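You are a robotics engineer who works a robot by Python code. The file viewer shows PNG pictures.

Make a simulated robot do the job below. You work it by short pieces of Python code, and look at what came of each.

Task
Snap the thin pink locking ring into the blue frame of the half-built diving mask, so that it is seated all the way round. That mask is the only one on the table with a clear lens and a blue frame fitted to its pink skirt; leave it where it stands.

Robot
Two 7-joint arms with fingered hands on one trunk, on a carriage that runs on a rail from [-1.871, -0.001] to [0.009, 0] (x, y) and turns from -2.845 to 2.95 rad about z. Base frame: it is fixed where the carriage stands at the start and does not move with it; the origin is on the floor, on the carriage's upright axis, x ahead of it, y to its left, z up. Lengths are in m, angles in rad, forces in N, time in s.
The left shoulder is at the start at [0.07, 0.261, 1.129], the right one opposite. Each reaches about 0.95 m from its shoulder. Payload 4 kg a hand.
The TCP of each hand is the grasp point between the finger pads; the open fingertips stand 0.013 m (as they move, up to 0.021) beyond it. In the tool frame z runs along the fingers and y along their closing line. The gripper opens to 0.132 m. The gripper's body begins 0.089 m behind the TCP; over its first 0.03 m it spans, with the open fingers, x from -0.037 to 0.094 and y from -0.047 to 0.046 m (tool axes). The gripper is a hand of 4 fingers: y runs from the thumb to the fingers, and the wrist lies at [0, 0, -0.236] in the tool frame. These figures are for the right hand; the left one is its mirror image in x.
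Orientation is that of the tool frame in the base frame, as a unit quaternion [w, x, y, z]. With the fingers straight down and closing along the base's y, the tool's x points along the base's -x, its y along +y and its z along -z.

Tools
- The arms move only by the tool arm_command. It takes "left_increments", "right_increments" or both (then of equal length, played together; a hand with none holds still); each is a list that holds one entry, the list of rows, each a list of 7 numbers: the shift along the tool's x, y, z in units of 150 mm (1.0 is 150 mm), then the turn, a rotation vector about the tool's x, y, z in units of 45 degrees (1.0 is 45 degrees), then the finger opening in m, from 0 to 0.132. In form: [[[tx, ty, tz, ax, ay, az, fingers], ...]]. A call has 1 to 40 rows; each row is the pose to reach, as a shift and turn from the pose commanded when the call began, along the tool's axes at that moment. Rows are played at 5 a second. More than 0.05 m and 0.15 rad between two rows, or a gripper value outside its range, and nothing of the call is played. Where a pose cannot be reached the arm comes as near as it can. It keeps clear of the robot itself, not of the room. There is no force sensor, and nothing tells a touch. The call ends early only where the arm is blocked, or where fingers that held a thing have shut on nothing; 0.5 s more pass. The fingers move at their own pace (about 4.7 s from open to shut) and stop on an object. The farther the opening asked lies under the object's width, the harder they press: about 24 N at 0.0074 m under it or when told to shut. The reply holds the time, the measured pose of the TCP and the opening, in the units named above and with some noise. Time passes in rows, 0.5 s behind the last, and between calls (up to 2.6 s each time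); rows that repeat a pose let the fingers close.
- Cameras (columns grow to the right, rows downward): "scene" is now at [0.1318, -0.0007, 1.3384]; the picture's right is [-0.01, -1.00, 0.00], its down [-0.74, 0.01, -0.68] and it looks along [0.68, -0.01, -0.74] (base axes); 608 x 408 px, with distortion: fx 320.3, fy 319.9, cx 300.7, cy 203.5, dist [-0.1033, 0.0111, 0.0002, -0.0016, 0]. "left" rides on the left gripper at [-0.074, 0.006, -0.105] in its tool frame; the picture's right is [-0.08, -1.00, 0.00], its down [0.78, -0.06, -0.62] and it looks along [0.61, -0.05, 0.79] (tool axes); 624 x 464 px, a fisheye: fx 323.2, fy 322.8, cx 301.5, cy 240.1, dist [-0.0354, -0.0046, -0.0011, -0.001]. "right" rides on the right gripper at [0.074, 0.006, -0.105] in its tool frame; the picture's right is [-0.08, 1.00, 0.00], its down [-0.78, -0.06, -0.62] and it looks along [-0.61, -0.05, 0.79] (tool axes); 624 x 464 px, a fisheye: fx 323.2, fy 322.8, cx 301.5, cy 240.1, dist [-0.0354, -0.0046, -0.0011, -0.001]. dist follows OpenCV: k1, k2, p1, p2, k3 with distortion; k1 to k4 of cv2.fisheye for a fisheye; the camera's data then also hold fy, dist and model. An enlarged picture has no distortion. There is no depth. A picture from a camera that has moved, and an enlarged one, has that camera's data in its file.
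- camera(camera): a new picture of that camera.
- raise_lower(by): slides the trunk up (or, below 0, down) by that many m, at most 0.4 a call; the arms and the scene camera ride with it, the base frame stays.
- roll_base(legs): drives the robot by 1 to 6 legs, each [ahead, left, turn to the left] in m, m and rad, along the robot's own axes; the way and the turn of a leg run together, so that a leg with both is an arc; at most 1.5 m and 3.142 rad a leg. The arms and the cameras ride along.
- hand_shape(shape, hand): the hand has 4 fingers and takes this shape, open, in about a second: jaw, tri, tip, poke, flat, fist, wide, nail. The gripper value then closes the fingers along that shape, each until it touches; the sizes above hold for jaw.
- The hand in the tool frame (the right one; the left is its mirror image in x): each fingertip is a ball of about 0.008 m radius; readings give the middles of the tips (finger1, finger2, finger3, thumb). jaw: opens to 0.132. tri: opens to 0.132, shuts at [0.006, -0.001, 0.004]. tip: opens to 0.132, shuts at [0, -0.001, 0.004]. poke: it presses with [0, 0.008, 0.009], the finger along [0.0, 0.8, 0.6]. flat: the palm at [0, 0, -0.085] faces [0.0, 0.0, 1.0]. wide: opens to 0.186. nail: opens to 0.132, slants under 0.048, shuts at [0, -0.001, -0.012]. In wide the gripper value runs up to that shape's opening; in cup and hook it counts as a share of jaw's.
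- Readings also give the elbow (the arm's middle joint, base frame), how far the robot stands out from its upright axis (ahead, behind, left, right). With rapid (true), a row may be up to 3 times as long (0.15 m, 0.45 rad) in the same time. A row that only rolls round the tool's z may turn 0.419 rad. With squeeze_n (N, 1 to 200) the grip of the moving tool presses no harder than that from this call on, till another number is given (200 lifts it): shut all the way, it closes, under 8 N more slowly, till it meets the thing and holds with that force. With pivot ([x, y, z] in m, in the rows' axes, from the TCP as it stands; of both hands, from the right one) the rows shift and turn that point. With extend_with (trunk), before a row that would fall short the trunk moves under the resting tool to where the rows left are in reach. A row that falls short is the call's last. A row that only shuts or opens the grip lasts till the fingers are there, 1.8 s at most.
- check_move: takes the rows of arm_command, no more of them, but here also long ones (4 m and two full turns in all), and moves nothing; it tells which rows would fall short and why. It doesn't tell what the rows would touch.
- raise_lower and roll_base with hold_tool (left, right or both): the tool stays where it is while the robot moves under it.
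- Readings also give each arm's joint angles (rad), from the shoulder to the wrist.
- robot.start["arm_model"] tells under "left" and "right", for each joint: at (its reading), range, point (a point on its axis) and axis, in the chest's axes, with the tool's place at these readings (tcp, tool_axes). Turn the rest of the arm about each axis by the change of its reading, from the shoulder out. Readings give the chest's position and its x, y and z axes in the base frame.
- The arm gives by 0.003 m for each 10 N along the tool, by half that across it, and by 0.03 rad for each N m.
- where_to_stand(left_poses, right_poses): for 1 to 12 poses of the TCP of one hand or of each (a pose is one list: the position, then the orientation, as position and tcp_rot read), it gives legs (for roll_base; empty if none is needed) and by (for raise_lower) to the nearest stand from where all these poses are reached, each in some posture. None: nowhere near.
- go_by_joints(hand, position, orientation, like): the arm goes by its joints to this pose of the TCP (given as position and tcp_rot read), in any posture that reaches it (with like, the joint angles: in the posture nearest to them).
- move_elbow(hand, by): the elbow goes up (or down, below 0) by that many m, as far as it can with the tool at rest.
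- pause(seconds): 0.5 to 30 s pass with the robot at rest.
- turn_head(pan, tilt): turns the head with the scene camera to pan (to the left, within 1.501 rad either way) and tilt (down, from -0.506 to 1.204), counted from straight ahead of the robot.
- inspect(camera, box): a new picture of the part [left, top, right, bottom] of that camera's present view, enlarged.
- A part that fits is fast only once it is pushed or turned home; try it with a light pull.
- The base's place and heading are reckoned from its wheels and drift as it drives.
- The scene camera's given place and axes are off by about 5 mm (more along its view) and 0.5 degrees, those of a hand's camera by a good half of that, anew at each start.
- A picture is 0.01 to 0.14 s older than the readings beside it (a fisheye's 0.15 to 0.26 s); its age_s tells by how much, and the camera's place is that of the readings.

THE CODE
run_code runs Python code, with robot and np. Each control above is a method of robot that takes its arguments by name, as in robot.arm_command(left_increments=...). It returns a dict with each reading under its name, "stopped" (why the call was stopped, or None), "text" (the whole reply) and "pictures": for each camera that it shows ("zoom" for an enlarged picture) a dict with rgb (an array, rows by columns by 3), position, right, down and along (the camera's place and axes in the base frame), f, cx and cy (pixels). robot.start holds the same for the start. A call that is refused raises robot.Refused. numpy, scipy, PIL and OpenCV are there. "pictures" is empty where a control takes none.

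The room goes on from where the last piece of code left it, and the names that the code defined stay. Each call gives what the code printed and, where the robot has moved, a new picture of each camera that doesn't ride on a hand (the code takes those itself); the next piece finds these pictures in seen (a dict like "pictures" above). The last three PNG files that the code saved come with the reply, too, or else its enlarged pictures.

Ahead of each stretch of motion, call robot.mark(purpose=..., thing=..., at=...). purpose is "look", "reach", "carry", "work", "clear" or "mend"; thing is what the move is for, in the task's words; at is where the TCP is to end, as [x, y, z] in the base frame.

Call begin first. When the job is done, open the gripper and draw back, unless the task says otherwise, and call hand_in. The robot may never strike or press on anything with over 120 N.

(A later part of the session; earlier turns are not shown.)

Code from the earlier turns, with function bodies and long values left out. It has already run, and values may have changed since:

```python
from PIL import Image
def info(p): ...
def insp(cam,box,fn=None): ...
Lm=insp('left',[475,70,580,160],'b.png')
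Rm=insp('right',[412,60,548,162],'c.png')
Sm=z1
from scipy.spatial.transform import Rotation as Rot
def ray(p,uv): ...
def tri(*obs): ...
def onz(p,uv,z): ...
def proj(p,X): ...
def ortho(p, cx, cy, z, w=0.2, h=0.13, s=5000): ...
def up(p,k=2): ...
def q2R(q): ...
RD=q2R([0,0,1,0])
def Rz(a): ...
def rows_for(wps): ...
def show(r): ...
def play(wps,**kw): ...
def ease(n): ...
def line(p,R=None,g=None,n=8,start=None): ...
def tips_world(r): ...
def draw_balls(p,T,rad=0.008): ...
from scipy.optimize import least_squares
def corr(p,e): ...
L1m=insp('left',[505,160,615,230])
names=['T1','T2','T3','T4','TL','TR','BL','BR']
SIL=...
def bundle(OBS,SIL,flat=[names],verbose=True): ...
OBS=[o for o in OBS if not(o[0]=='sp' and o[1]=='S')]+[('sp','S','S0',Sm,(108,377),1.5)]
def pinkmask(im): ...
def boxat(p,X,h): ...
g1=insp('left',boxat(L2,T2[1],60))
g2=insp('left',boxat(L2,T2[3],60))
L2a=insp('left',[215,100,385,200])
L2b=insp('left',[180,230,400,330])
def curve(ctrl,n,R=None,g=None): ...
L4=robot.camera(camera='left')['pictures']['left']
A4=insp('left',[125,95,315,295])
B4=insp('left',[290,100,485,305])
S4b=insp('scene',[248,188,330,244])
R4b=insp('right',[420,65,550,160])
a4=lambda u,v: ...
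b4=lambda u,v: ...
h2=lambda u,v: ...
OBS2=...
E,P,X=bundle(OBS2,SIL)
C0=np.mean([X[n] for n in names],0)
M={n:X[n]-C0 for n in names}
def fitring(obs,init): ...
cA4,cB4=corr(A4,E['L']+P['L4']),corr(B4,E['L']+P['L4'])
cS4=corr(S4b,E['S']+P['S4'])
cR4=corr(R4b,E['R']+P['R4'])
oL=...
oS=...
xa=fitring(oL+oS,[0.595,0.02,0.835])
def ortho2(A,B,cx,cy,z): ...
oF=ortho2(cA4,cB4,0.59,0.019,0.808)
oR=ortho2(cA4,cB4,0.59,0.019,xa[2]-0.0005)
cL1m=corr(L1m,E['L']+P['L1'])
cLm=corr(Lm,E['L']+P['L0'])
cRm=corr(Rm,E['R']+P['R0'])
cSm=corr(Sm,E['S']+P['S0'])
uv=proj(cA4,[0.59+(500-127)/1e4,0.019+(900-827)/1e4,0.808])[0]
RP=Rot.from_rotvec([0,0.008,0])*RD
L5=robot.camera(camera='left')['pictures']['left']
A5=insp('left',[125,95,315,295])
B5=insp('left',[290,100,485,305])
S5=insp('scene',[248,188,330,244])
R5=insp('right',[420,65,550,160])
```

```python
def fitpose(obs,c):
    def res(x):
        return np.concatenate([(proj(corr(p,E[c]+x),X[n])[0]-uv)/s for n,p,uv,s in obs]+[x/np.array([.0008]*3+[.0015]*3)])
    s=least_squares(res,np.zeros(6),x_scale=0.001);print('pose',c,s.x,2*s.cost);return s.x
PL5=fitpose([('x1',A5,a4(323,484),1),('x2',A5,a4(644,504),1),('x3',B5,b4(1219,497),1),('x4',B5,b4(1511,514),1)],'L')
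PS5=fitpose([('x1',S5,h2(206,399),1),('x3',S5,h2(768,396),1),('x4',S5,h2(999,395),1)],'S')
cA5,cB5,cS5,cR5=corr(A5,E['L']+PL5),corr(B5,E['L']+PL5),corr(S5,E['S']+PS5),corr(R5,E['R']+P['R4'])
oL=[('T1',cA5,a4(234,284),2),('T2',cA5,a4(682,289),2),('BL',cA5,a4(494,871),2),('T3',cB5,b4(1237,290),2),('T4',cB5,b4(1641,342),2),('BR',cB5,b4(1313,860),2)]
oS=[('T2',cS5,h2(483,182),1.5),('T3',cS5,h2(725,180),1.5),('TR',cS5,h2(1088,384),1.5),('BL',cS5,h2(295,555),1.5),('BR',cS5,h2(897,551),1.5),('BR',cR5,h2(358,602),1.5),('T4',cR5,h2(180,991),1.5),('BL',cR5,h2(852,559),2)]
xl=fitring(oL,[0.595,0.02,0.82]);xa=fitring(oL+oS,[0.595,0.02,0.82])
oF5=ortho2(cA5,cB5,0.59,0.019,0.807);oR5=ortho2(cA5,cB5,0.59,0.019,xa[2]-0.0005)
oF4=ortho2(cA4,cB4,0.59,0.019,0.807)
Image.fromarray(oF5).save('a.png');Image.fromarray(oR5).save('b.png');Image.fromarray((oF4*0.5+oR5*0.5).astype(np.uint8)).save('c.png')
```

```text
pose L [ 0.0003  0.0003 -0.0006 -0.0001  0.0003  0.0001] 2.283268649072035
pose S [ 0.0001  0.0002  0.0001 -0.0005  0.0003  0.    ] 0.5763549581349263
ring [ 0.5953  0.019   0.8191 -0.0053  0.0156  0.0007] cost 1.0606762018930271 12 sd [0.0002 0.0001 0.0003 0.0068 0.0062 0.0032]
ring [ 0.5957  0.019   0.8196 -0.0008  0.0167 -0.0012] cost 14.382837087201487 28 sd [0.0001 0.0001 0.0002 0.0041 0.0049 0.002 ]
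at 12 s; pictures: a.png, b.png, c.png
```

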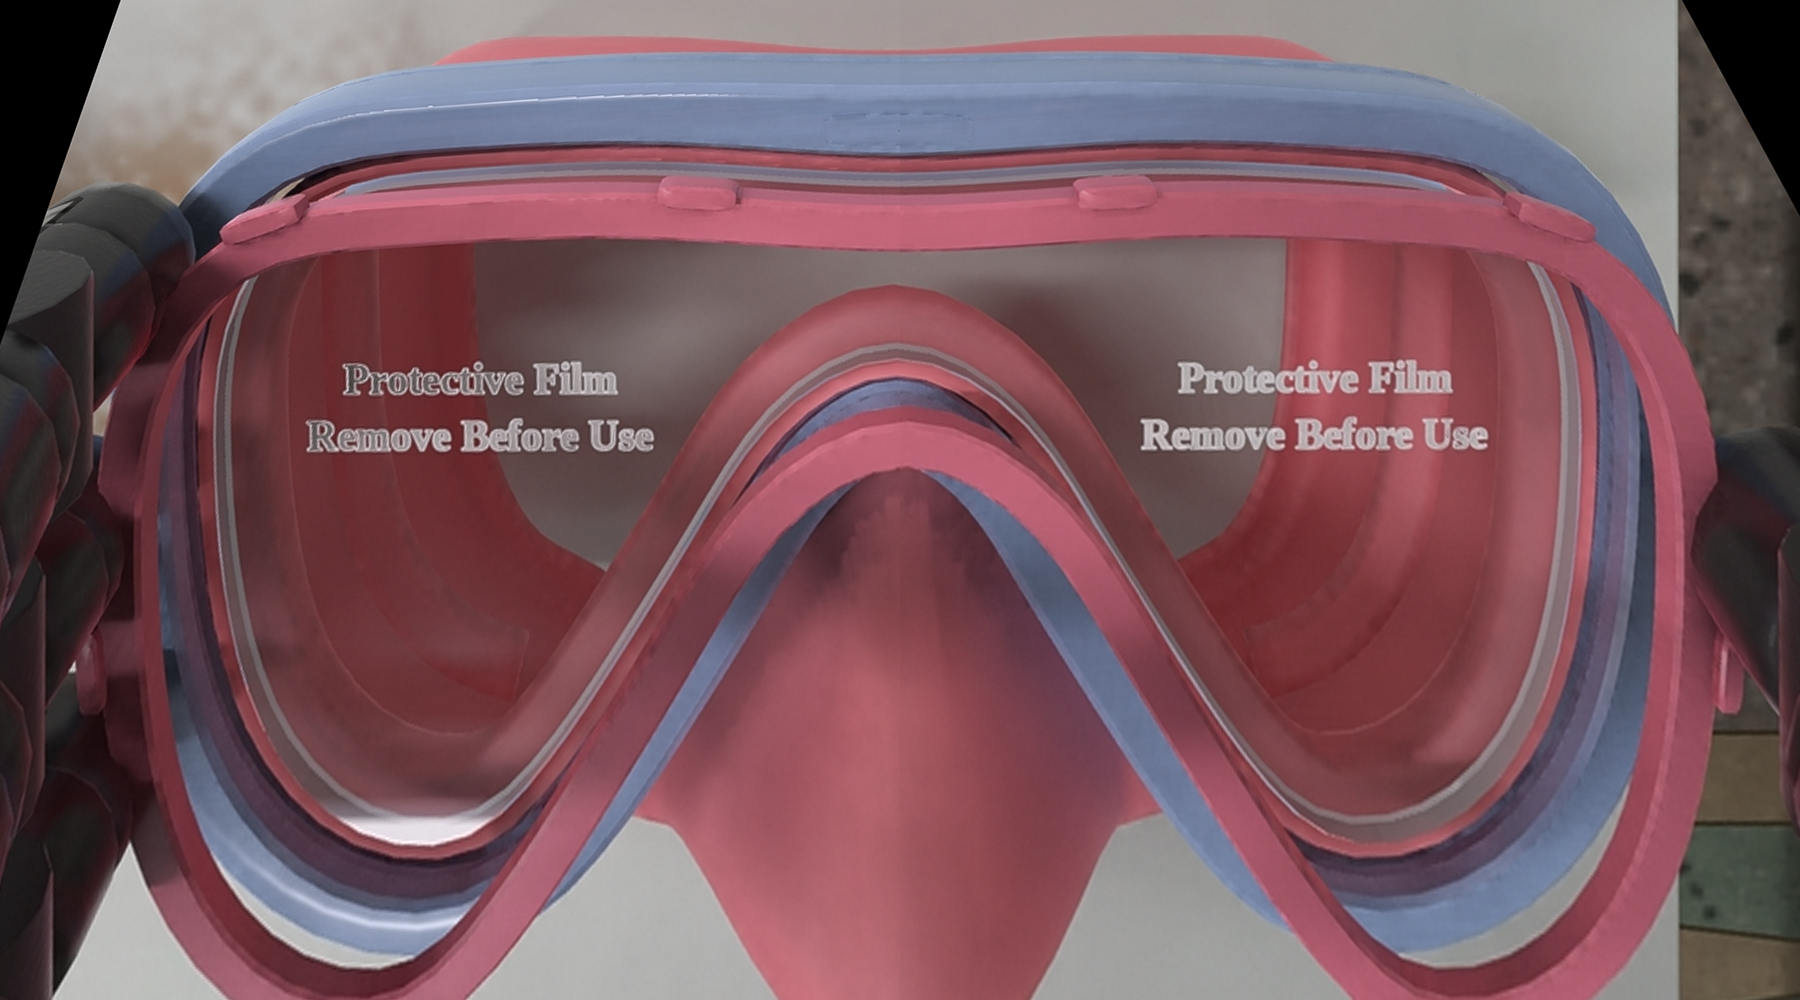

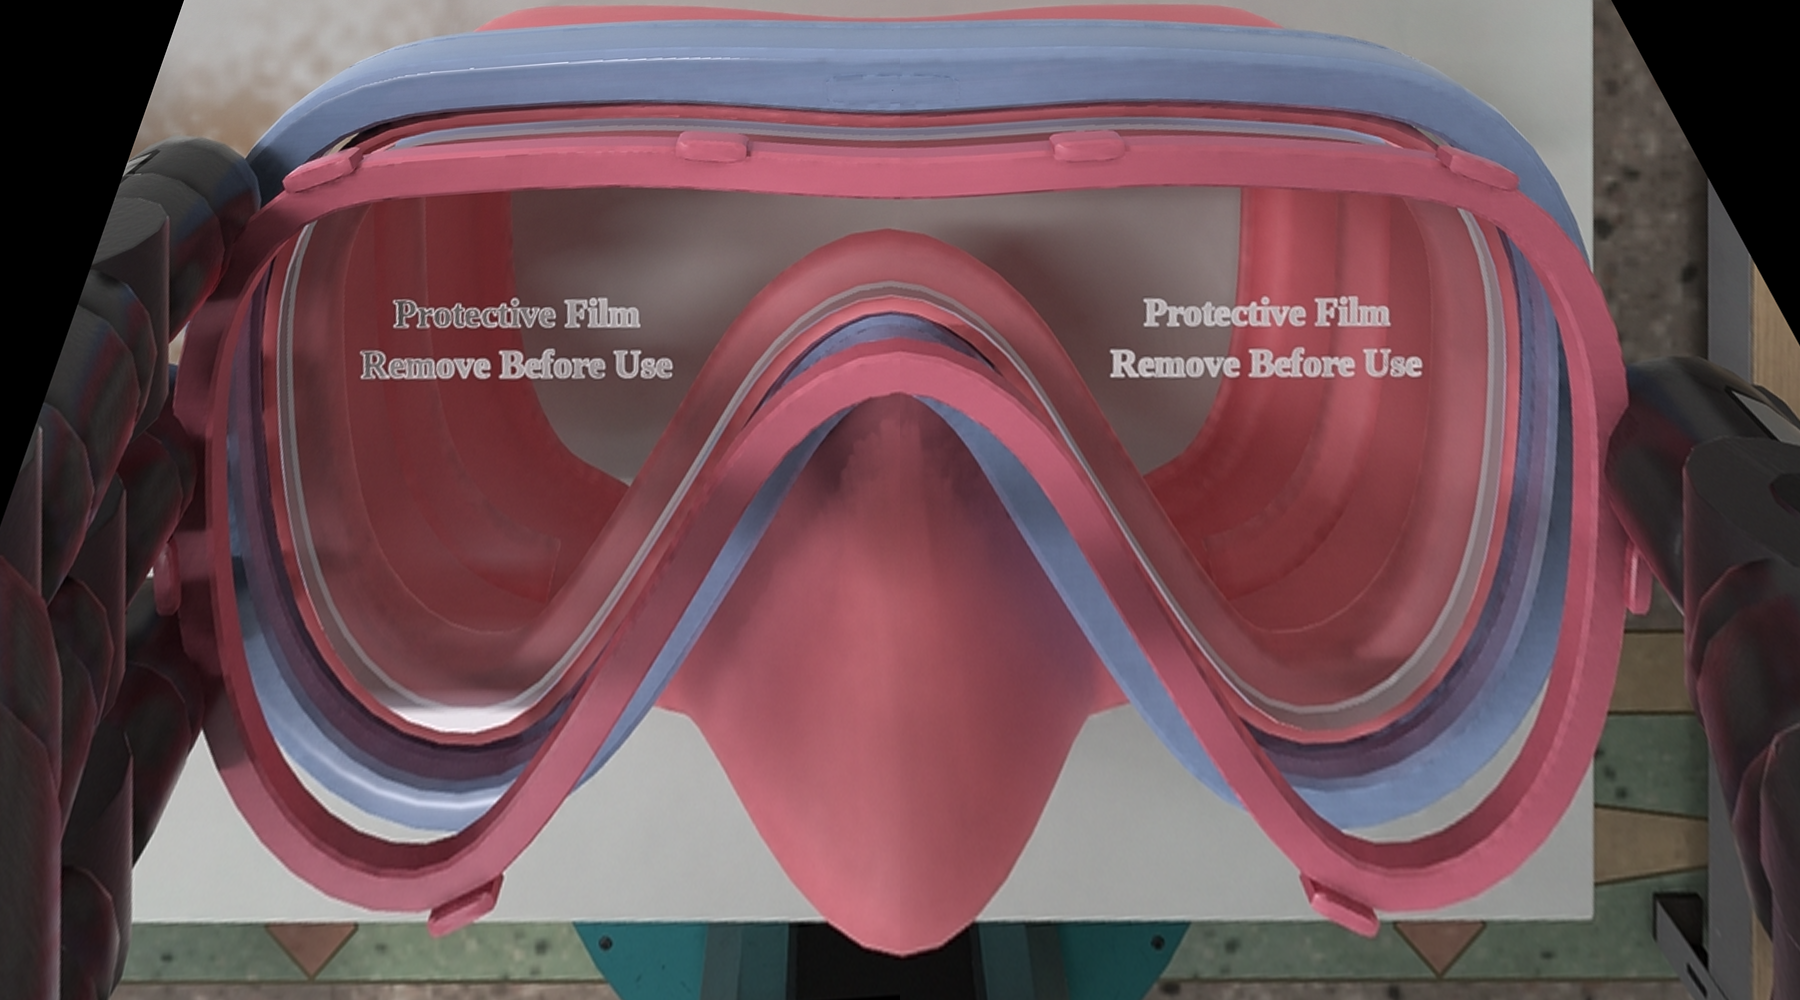

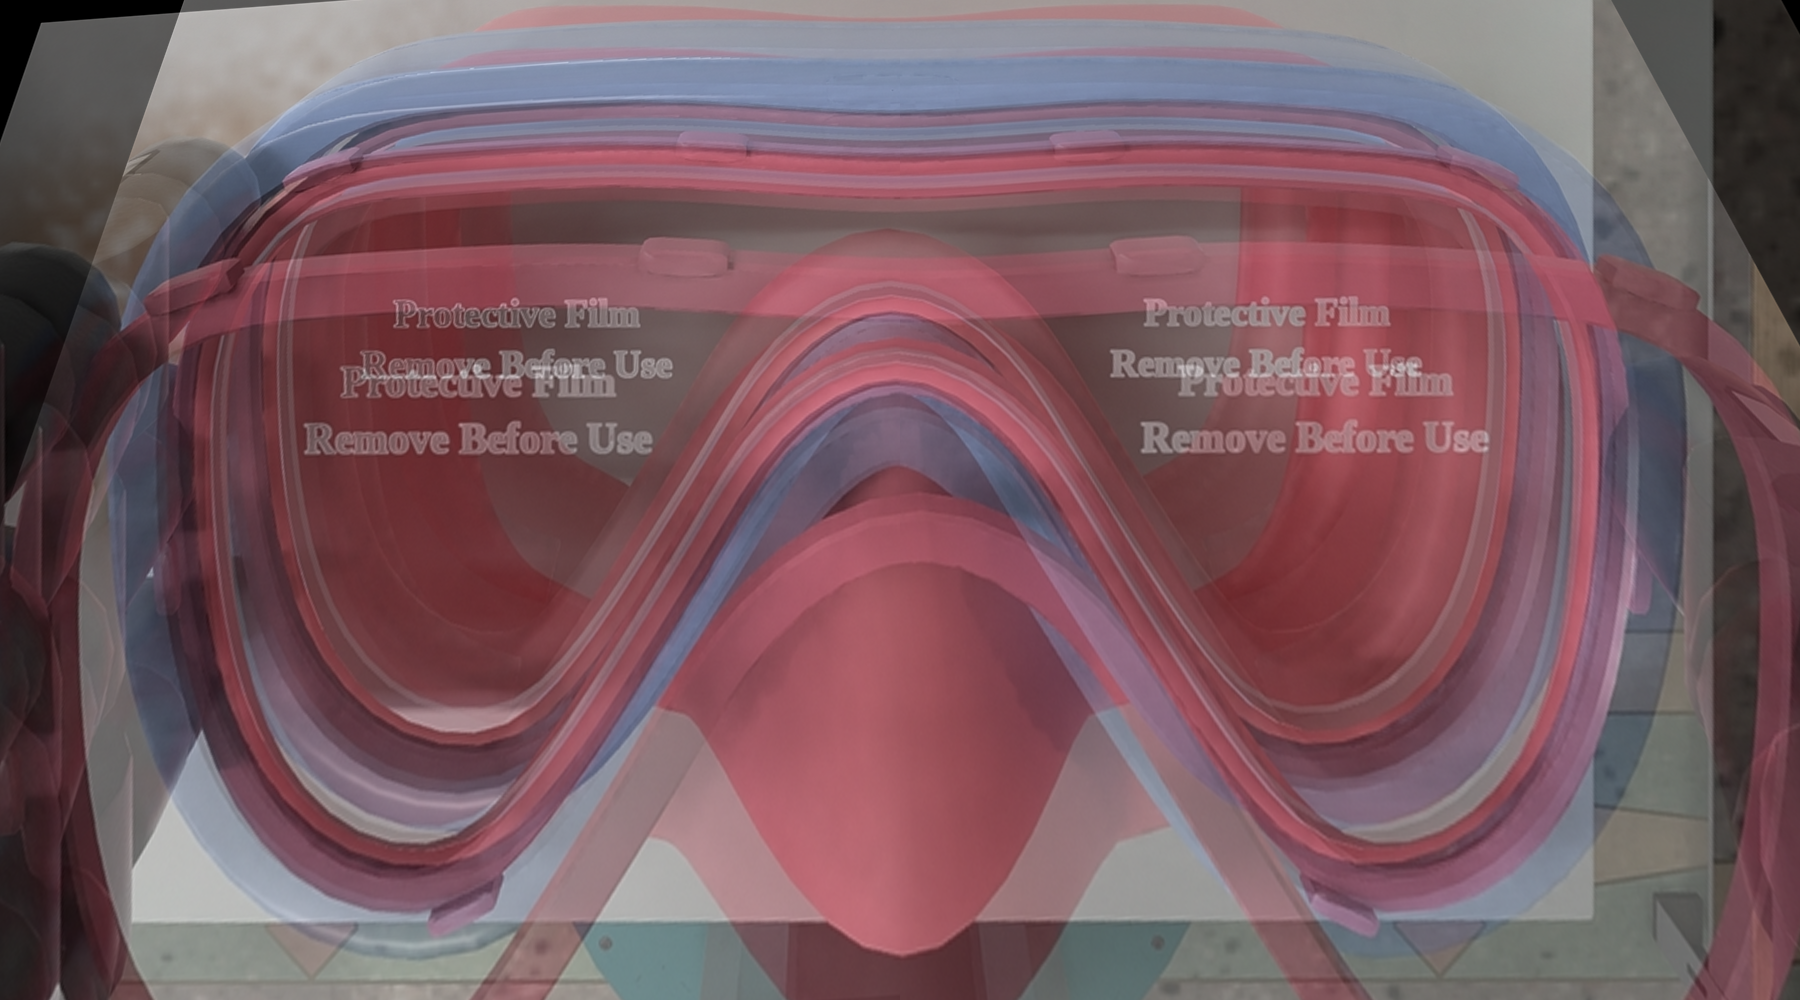

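```python
p=np.array([0.5938,0.0215,0.819])
robot.mark(purpose='carry',thing='pink locking ring',at=p.tolist())
r6=play([(p,RP,0.135),(p,RP,0.156)])
def snap3(fnS='b.png',fnR='c.png'):
    A=insp('left',[125,95,315,295]);B=insp('left',[290,100,485,305])
    Image.fromarray(np.hstack([up(A,1.5),up(B,1.5)])).save('a.png')
    S=insp('scene',[248,188,330,244]);R=insp('right',[420,65,550,160])
    Image.fromarray(up(S,2)).save(fnS);Image.fromarray(up(R,2)[380:1080]).save(fnR)
    return A,B,S,R
A6,B6,S6,R6=snap3()
```

```text
t 13.9 stopped None pos [0.5937, 0.0202, 0.8184] rot [-0.005, 0.0, 1.0, 0.0] open 0.157
 tips [[-0.0232, 0.0847, -0.0016], [-0.0005, 0.0861, -0.0017], [0.0229, 0.0863, -0.0021], [0.0003, -0.0875, -0.004]]  cmd [0.5938 0.0215 0.819 ]
at 14 s; pictures: scene, a.png, b.png, c.png
```

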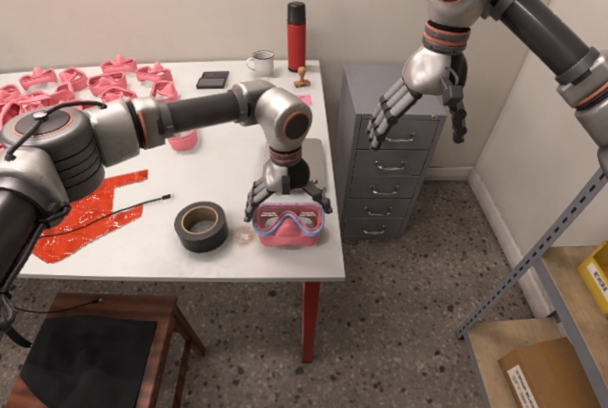

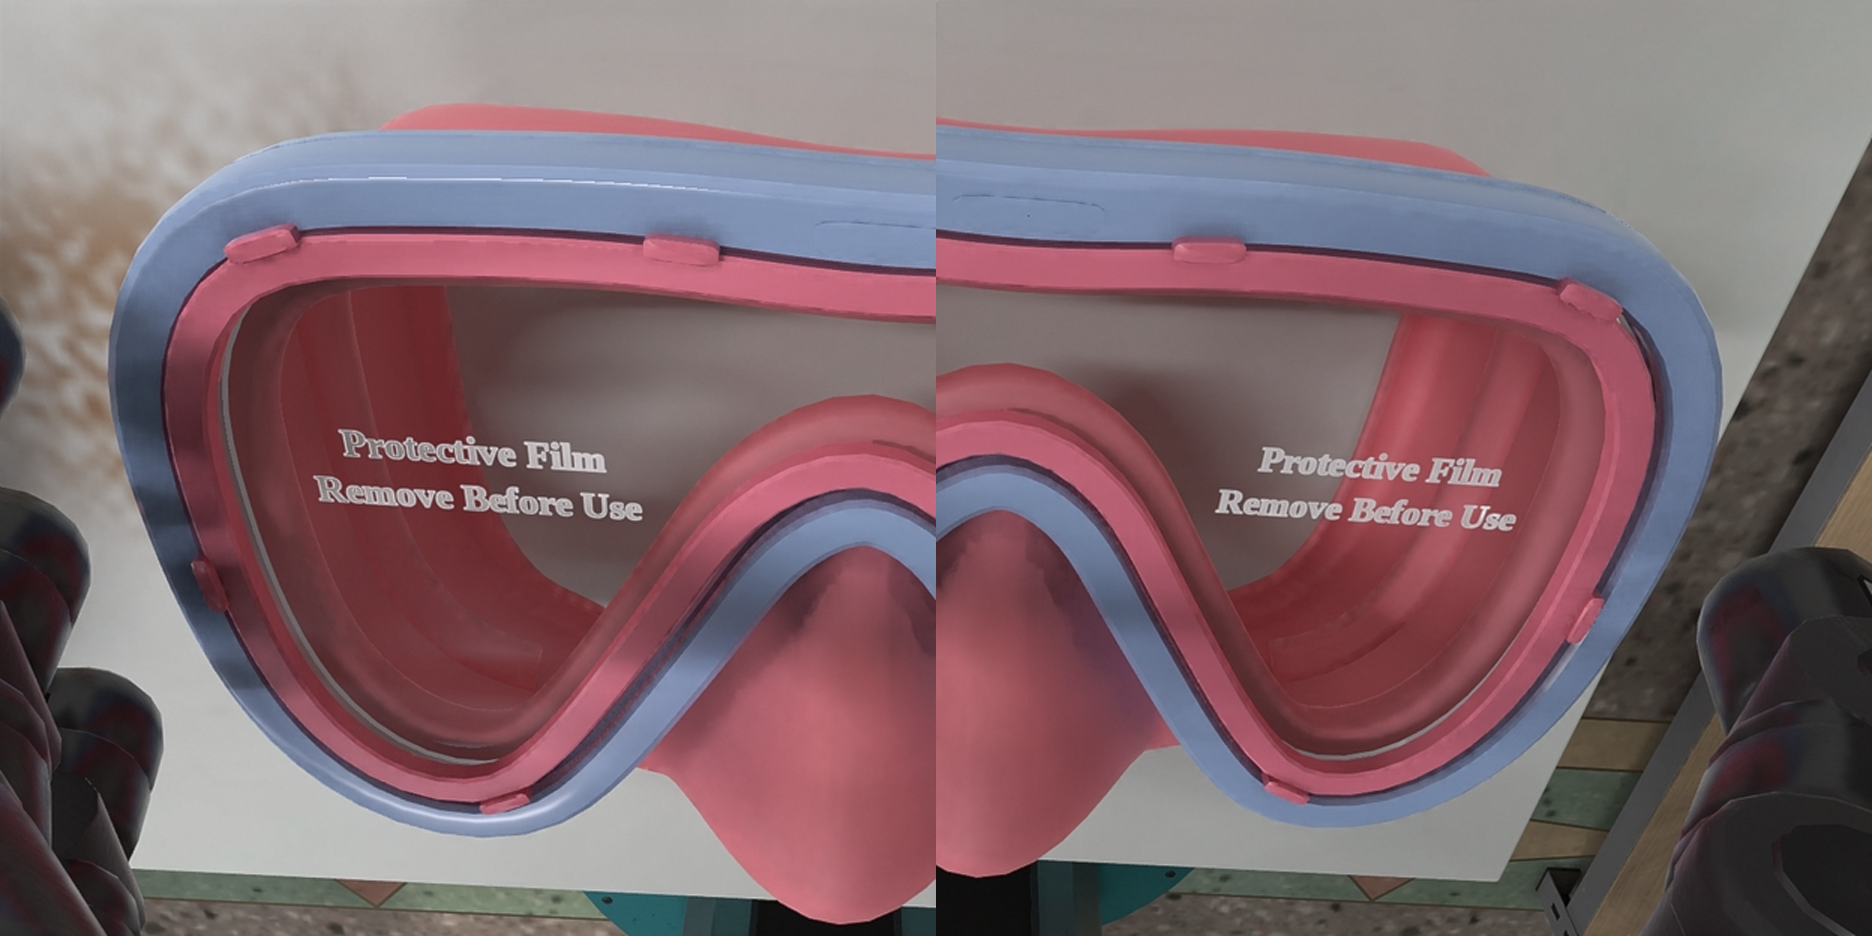

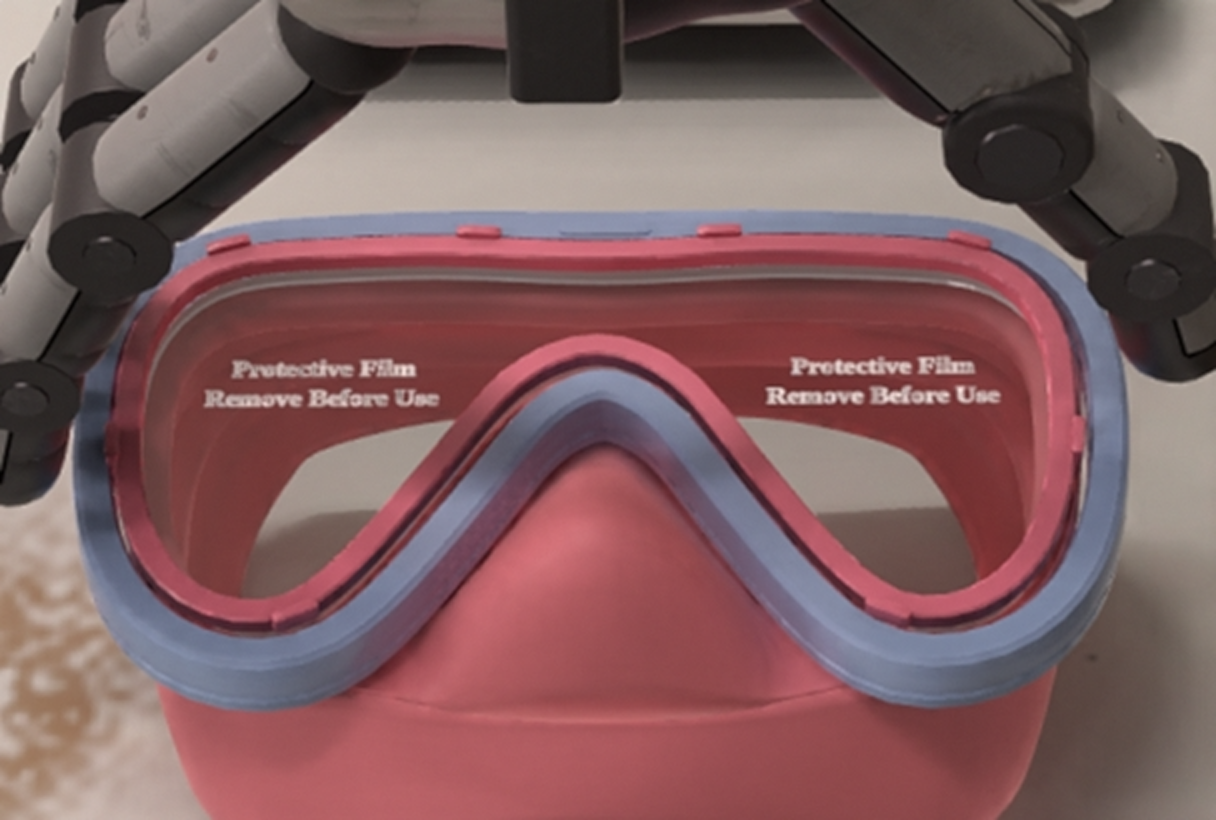

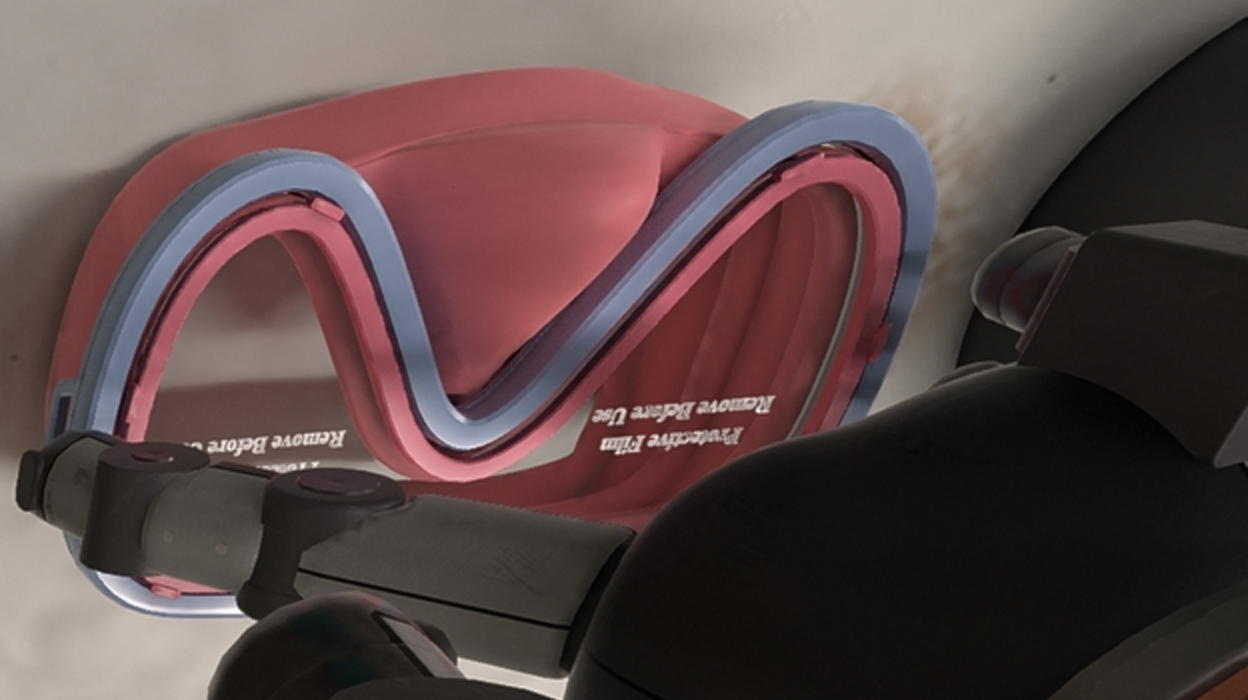

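```python
PL6=fitpose([('x1',A6,a4(318,489),1),('x2',A6,a4(641,510),1),('x3',B6,b4(1219,502),1),('x4',B6,b4(1515,520),1)],'L')
PS6=fitpose([('x1',S6,h2(206,399),1),('x2',S6,h2(438,398),1),('x3',S6,h2(768,396),1),('x4',S6,h2(999,395),1)],'S')
cA6,cB6,cS6,cR6=corr(A6,E['L']+PL6),corr(B6,E['L']+PL6),corr(S6,E['S']+PS6),corr(R6,E['R']+P['R4'])
oL=[('T1',cA6,a4(262,245),2),('T2',cA6,a4(681,249),2),('TL',cA6,a4(209,585),2),('BL',cA6,a4(504,803),2),('T3',cB6,b4(1209,251),2),('T4',cB6,b4(1590,299),2),('TR',cB6,b4(1584,621),2),('BR',cB6,b4(1286,790),2)]
oS=[('T1',cS6,h2(228,244),1.5),('T2',cS6,h2(479,232),1.5),('T3',cS6,h2(719,231),1.5),('T4',cS6,h2(970,239),1.5),('TR',cS6,h2(1079,434),1.5),('BL',cS6,h2(293,613),1.5),('BR',cS6,h2(887,611),1.5),('BR',cR6,h2(327,589),1.5),('T4',cR6,h2(164,972),1.5),('BL',cR6,h2(799,546),2)]
xl6=fitring(oL,[0.595,0.02,0.81]);xa6=fitring(oL+oS,[0.595,0.02,0.81])
o6=ortho2(cA6,cB6,0.59,0.019,xa6[2]-0.0005);Image.fromarray(o6).save('a.png')
Sbase=insp('scene',[245,195,335,255],'b.png')
cSb=corr(Sbase,E['S']+PS6)
Image.fromarray(np.vstack([np.hstack([ortho(c,0.59,0.019,0.7485,w=0.22,h=0.16,s=4000) for c in cc]) for cc in ((cSm,cLm),(cRm,corr(L4,E['L']+P['L4'])))])).save('c.png')
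```

```text
pose L [ 0.0008 -0.0018  0.0001  0.0008  0.0003  0.0009] 7.37150958028659
pose S [ 0.0001  0.0002  0.0001 -0.0005  0.0003 -0.0001] 0.6698545124550263
ring [ 0.5953  0.02    0.8071  0.0009 -0.0201  0.0001] cost 2.574076480848566 16 sd [0.0002 0.0001 0.0003 0.0051 0.0067 0.0027]
ring [ 0.5956  0.02    0.8075 -0.0001 -0.0186  0.0003] cost 13.899366026796788 36 sd [0.0001 0.0001 0.0002 0.0031 0.0049 0.0017]
at 14 s; pictures: a.png, b.png, c.png
```

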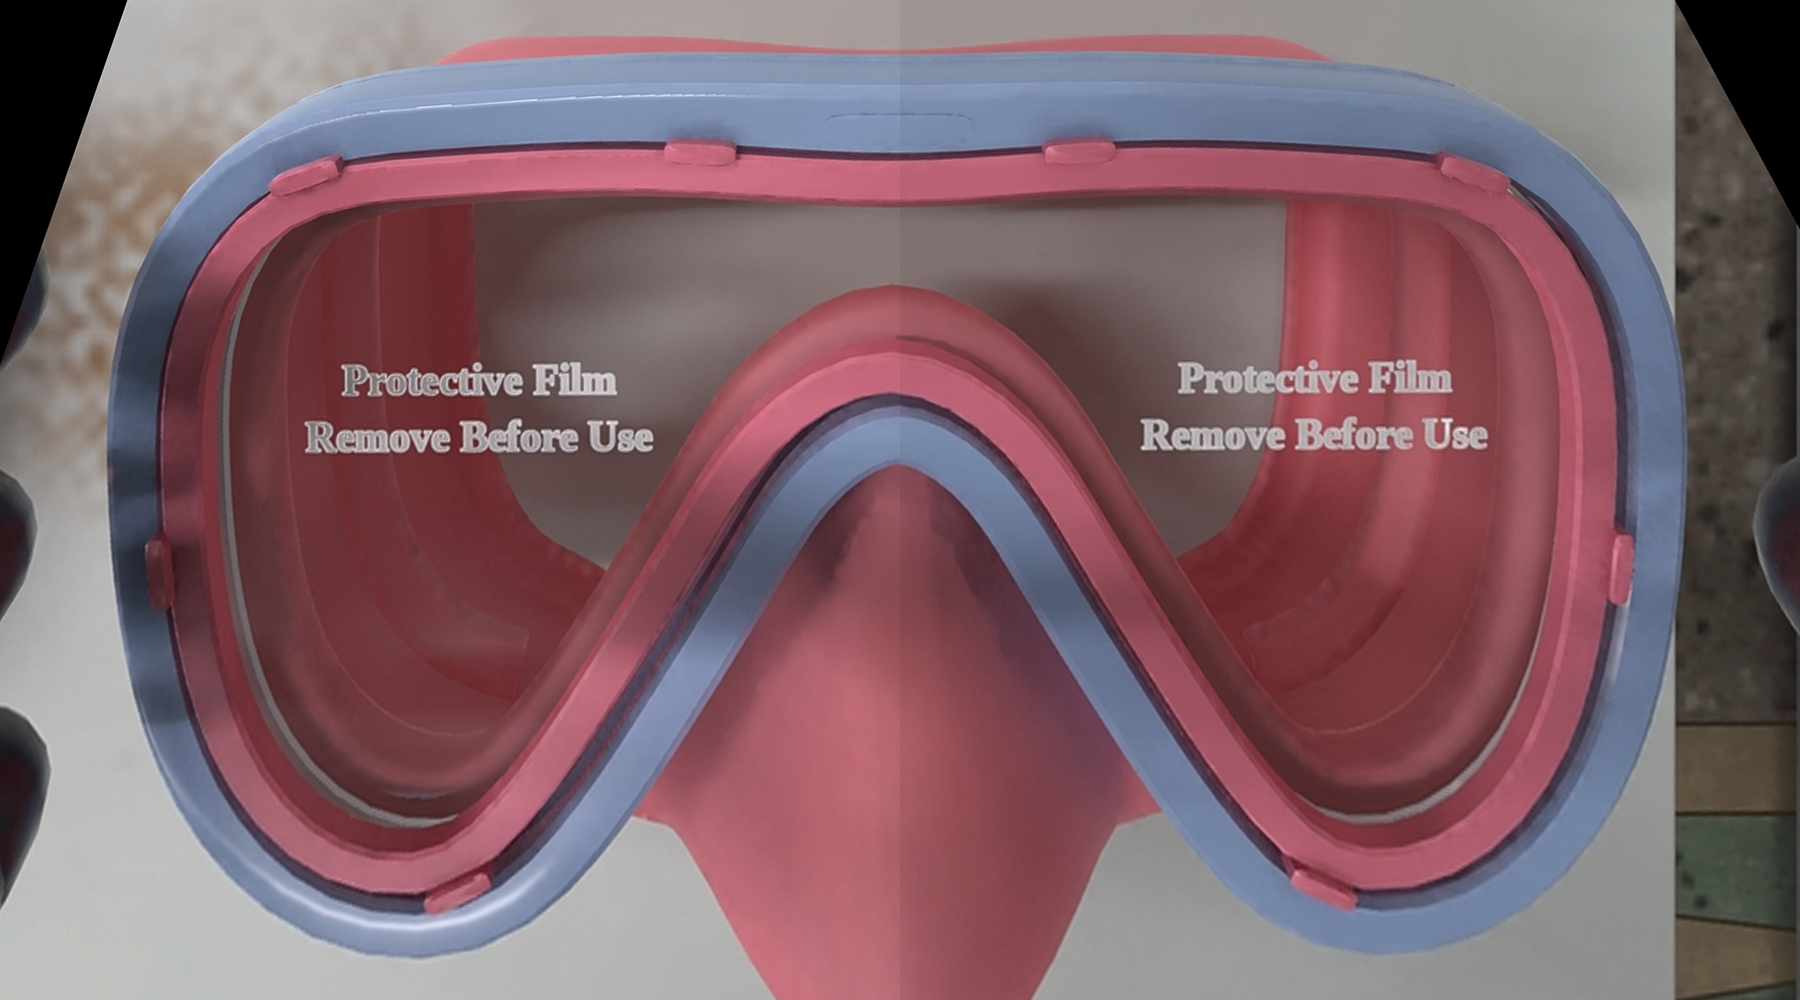

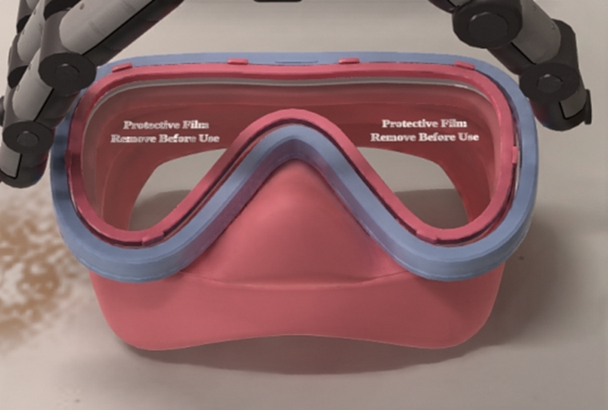

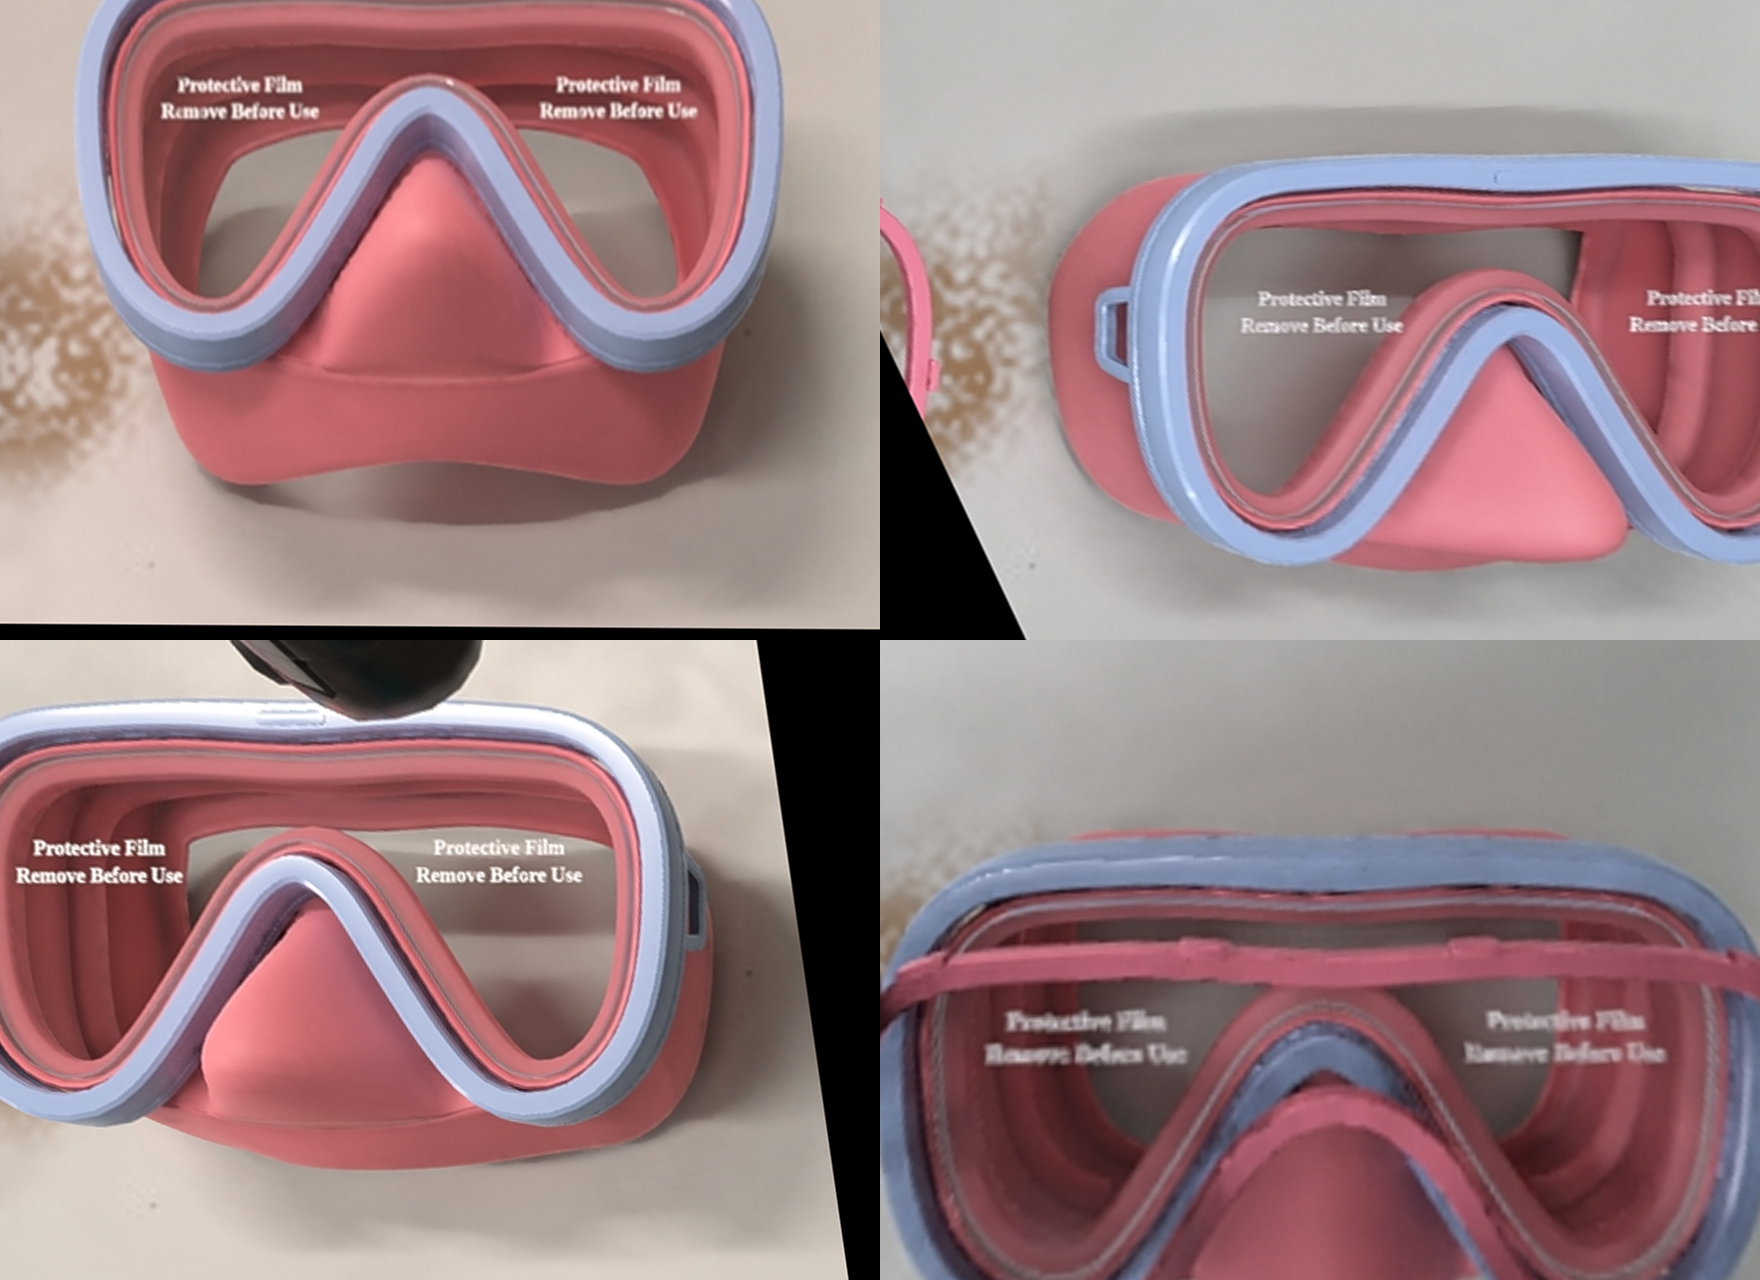

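```python
robot.mark(purpose='reach',thing='pink locking ring',at=[0.590,0.0192,0.827])
w=[([0.5932,0.0211,0.824],RP,0.152),([0.592,0.0203,0.828],Rot.from_rotvec([0,0.004,0])*RD,0.145),([0.5908,0.0196,0.829],RD,0.138),([0.590,0.0192,0.8285],RD,0.13),([0.590,0.0192,0.827],RD,0.123),([0.590,0.0192,0.827],RD,0.116)]
r7=play(w,squeeze_n=200)
T7=tips_world(r7);print(T7)
A7,B7,S7,R7=snap3()
```

```text
t 16.0 stopped None pos [0.5911, 0.0192, 0.8272] rot [-0.002, 0.0, 1.0, 0.0] open 0.1145
 tips [[-0.0223, 0.0642, 0.0049], [-0.0001, 0.064, 0.0066], [0.0231, 0.0635, 0.006], [0.0, -0.0649, 0.0046]]  cmd [0.59   0.0192 0.827 ]
[[ 0.6134  0.0834  0.8222]
 [ 0.5912  0.0832  0.8206]
 [ 0.568   0.0827  0.8213]
 [ 0.5911 -0.0457  0.8226]]
at 16 s; pictures: scene, a.png, b.png, c.png
```

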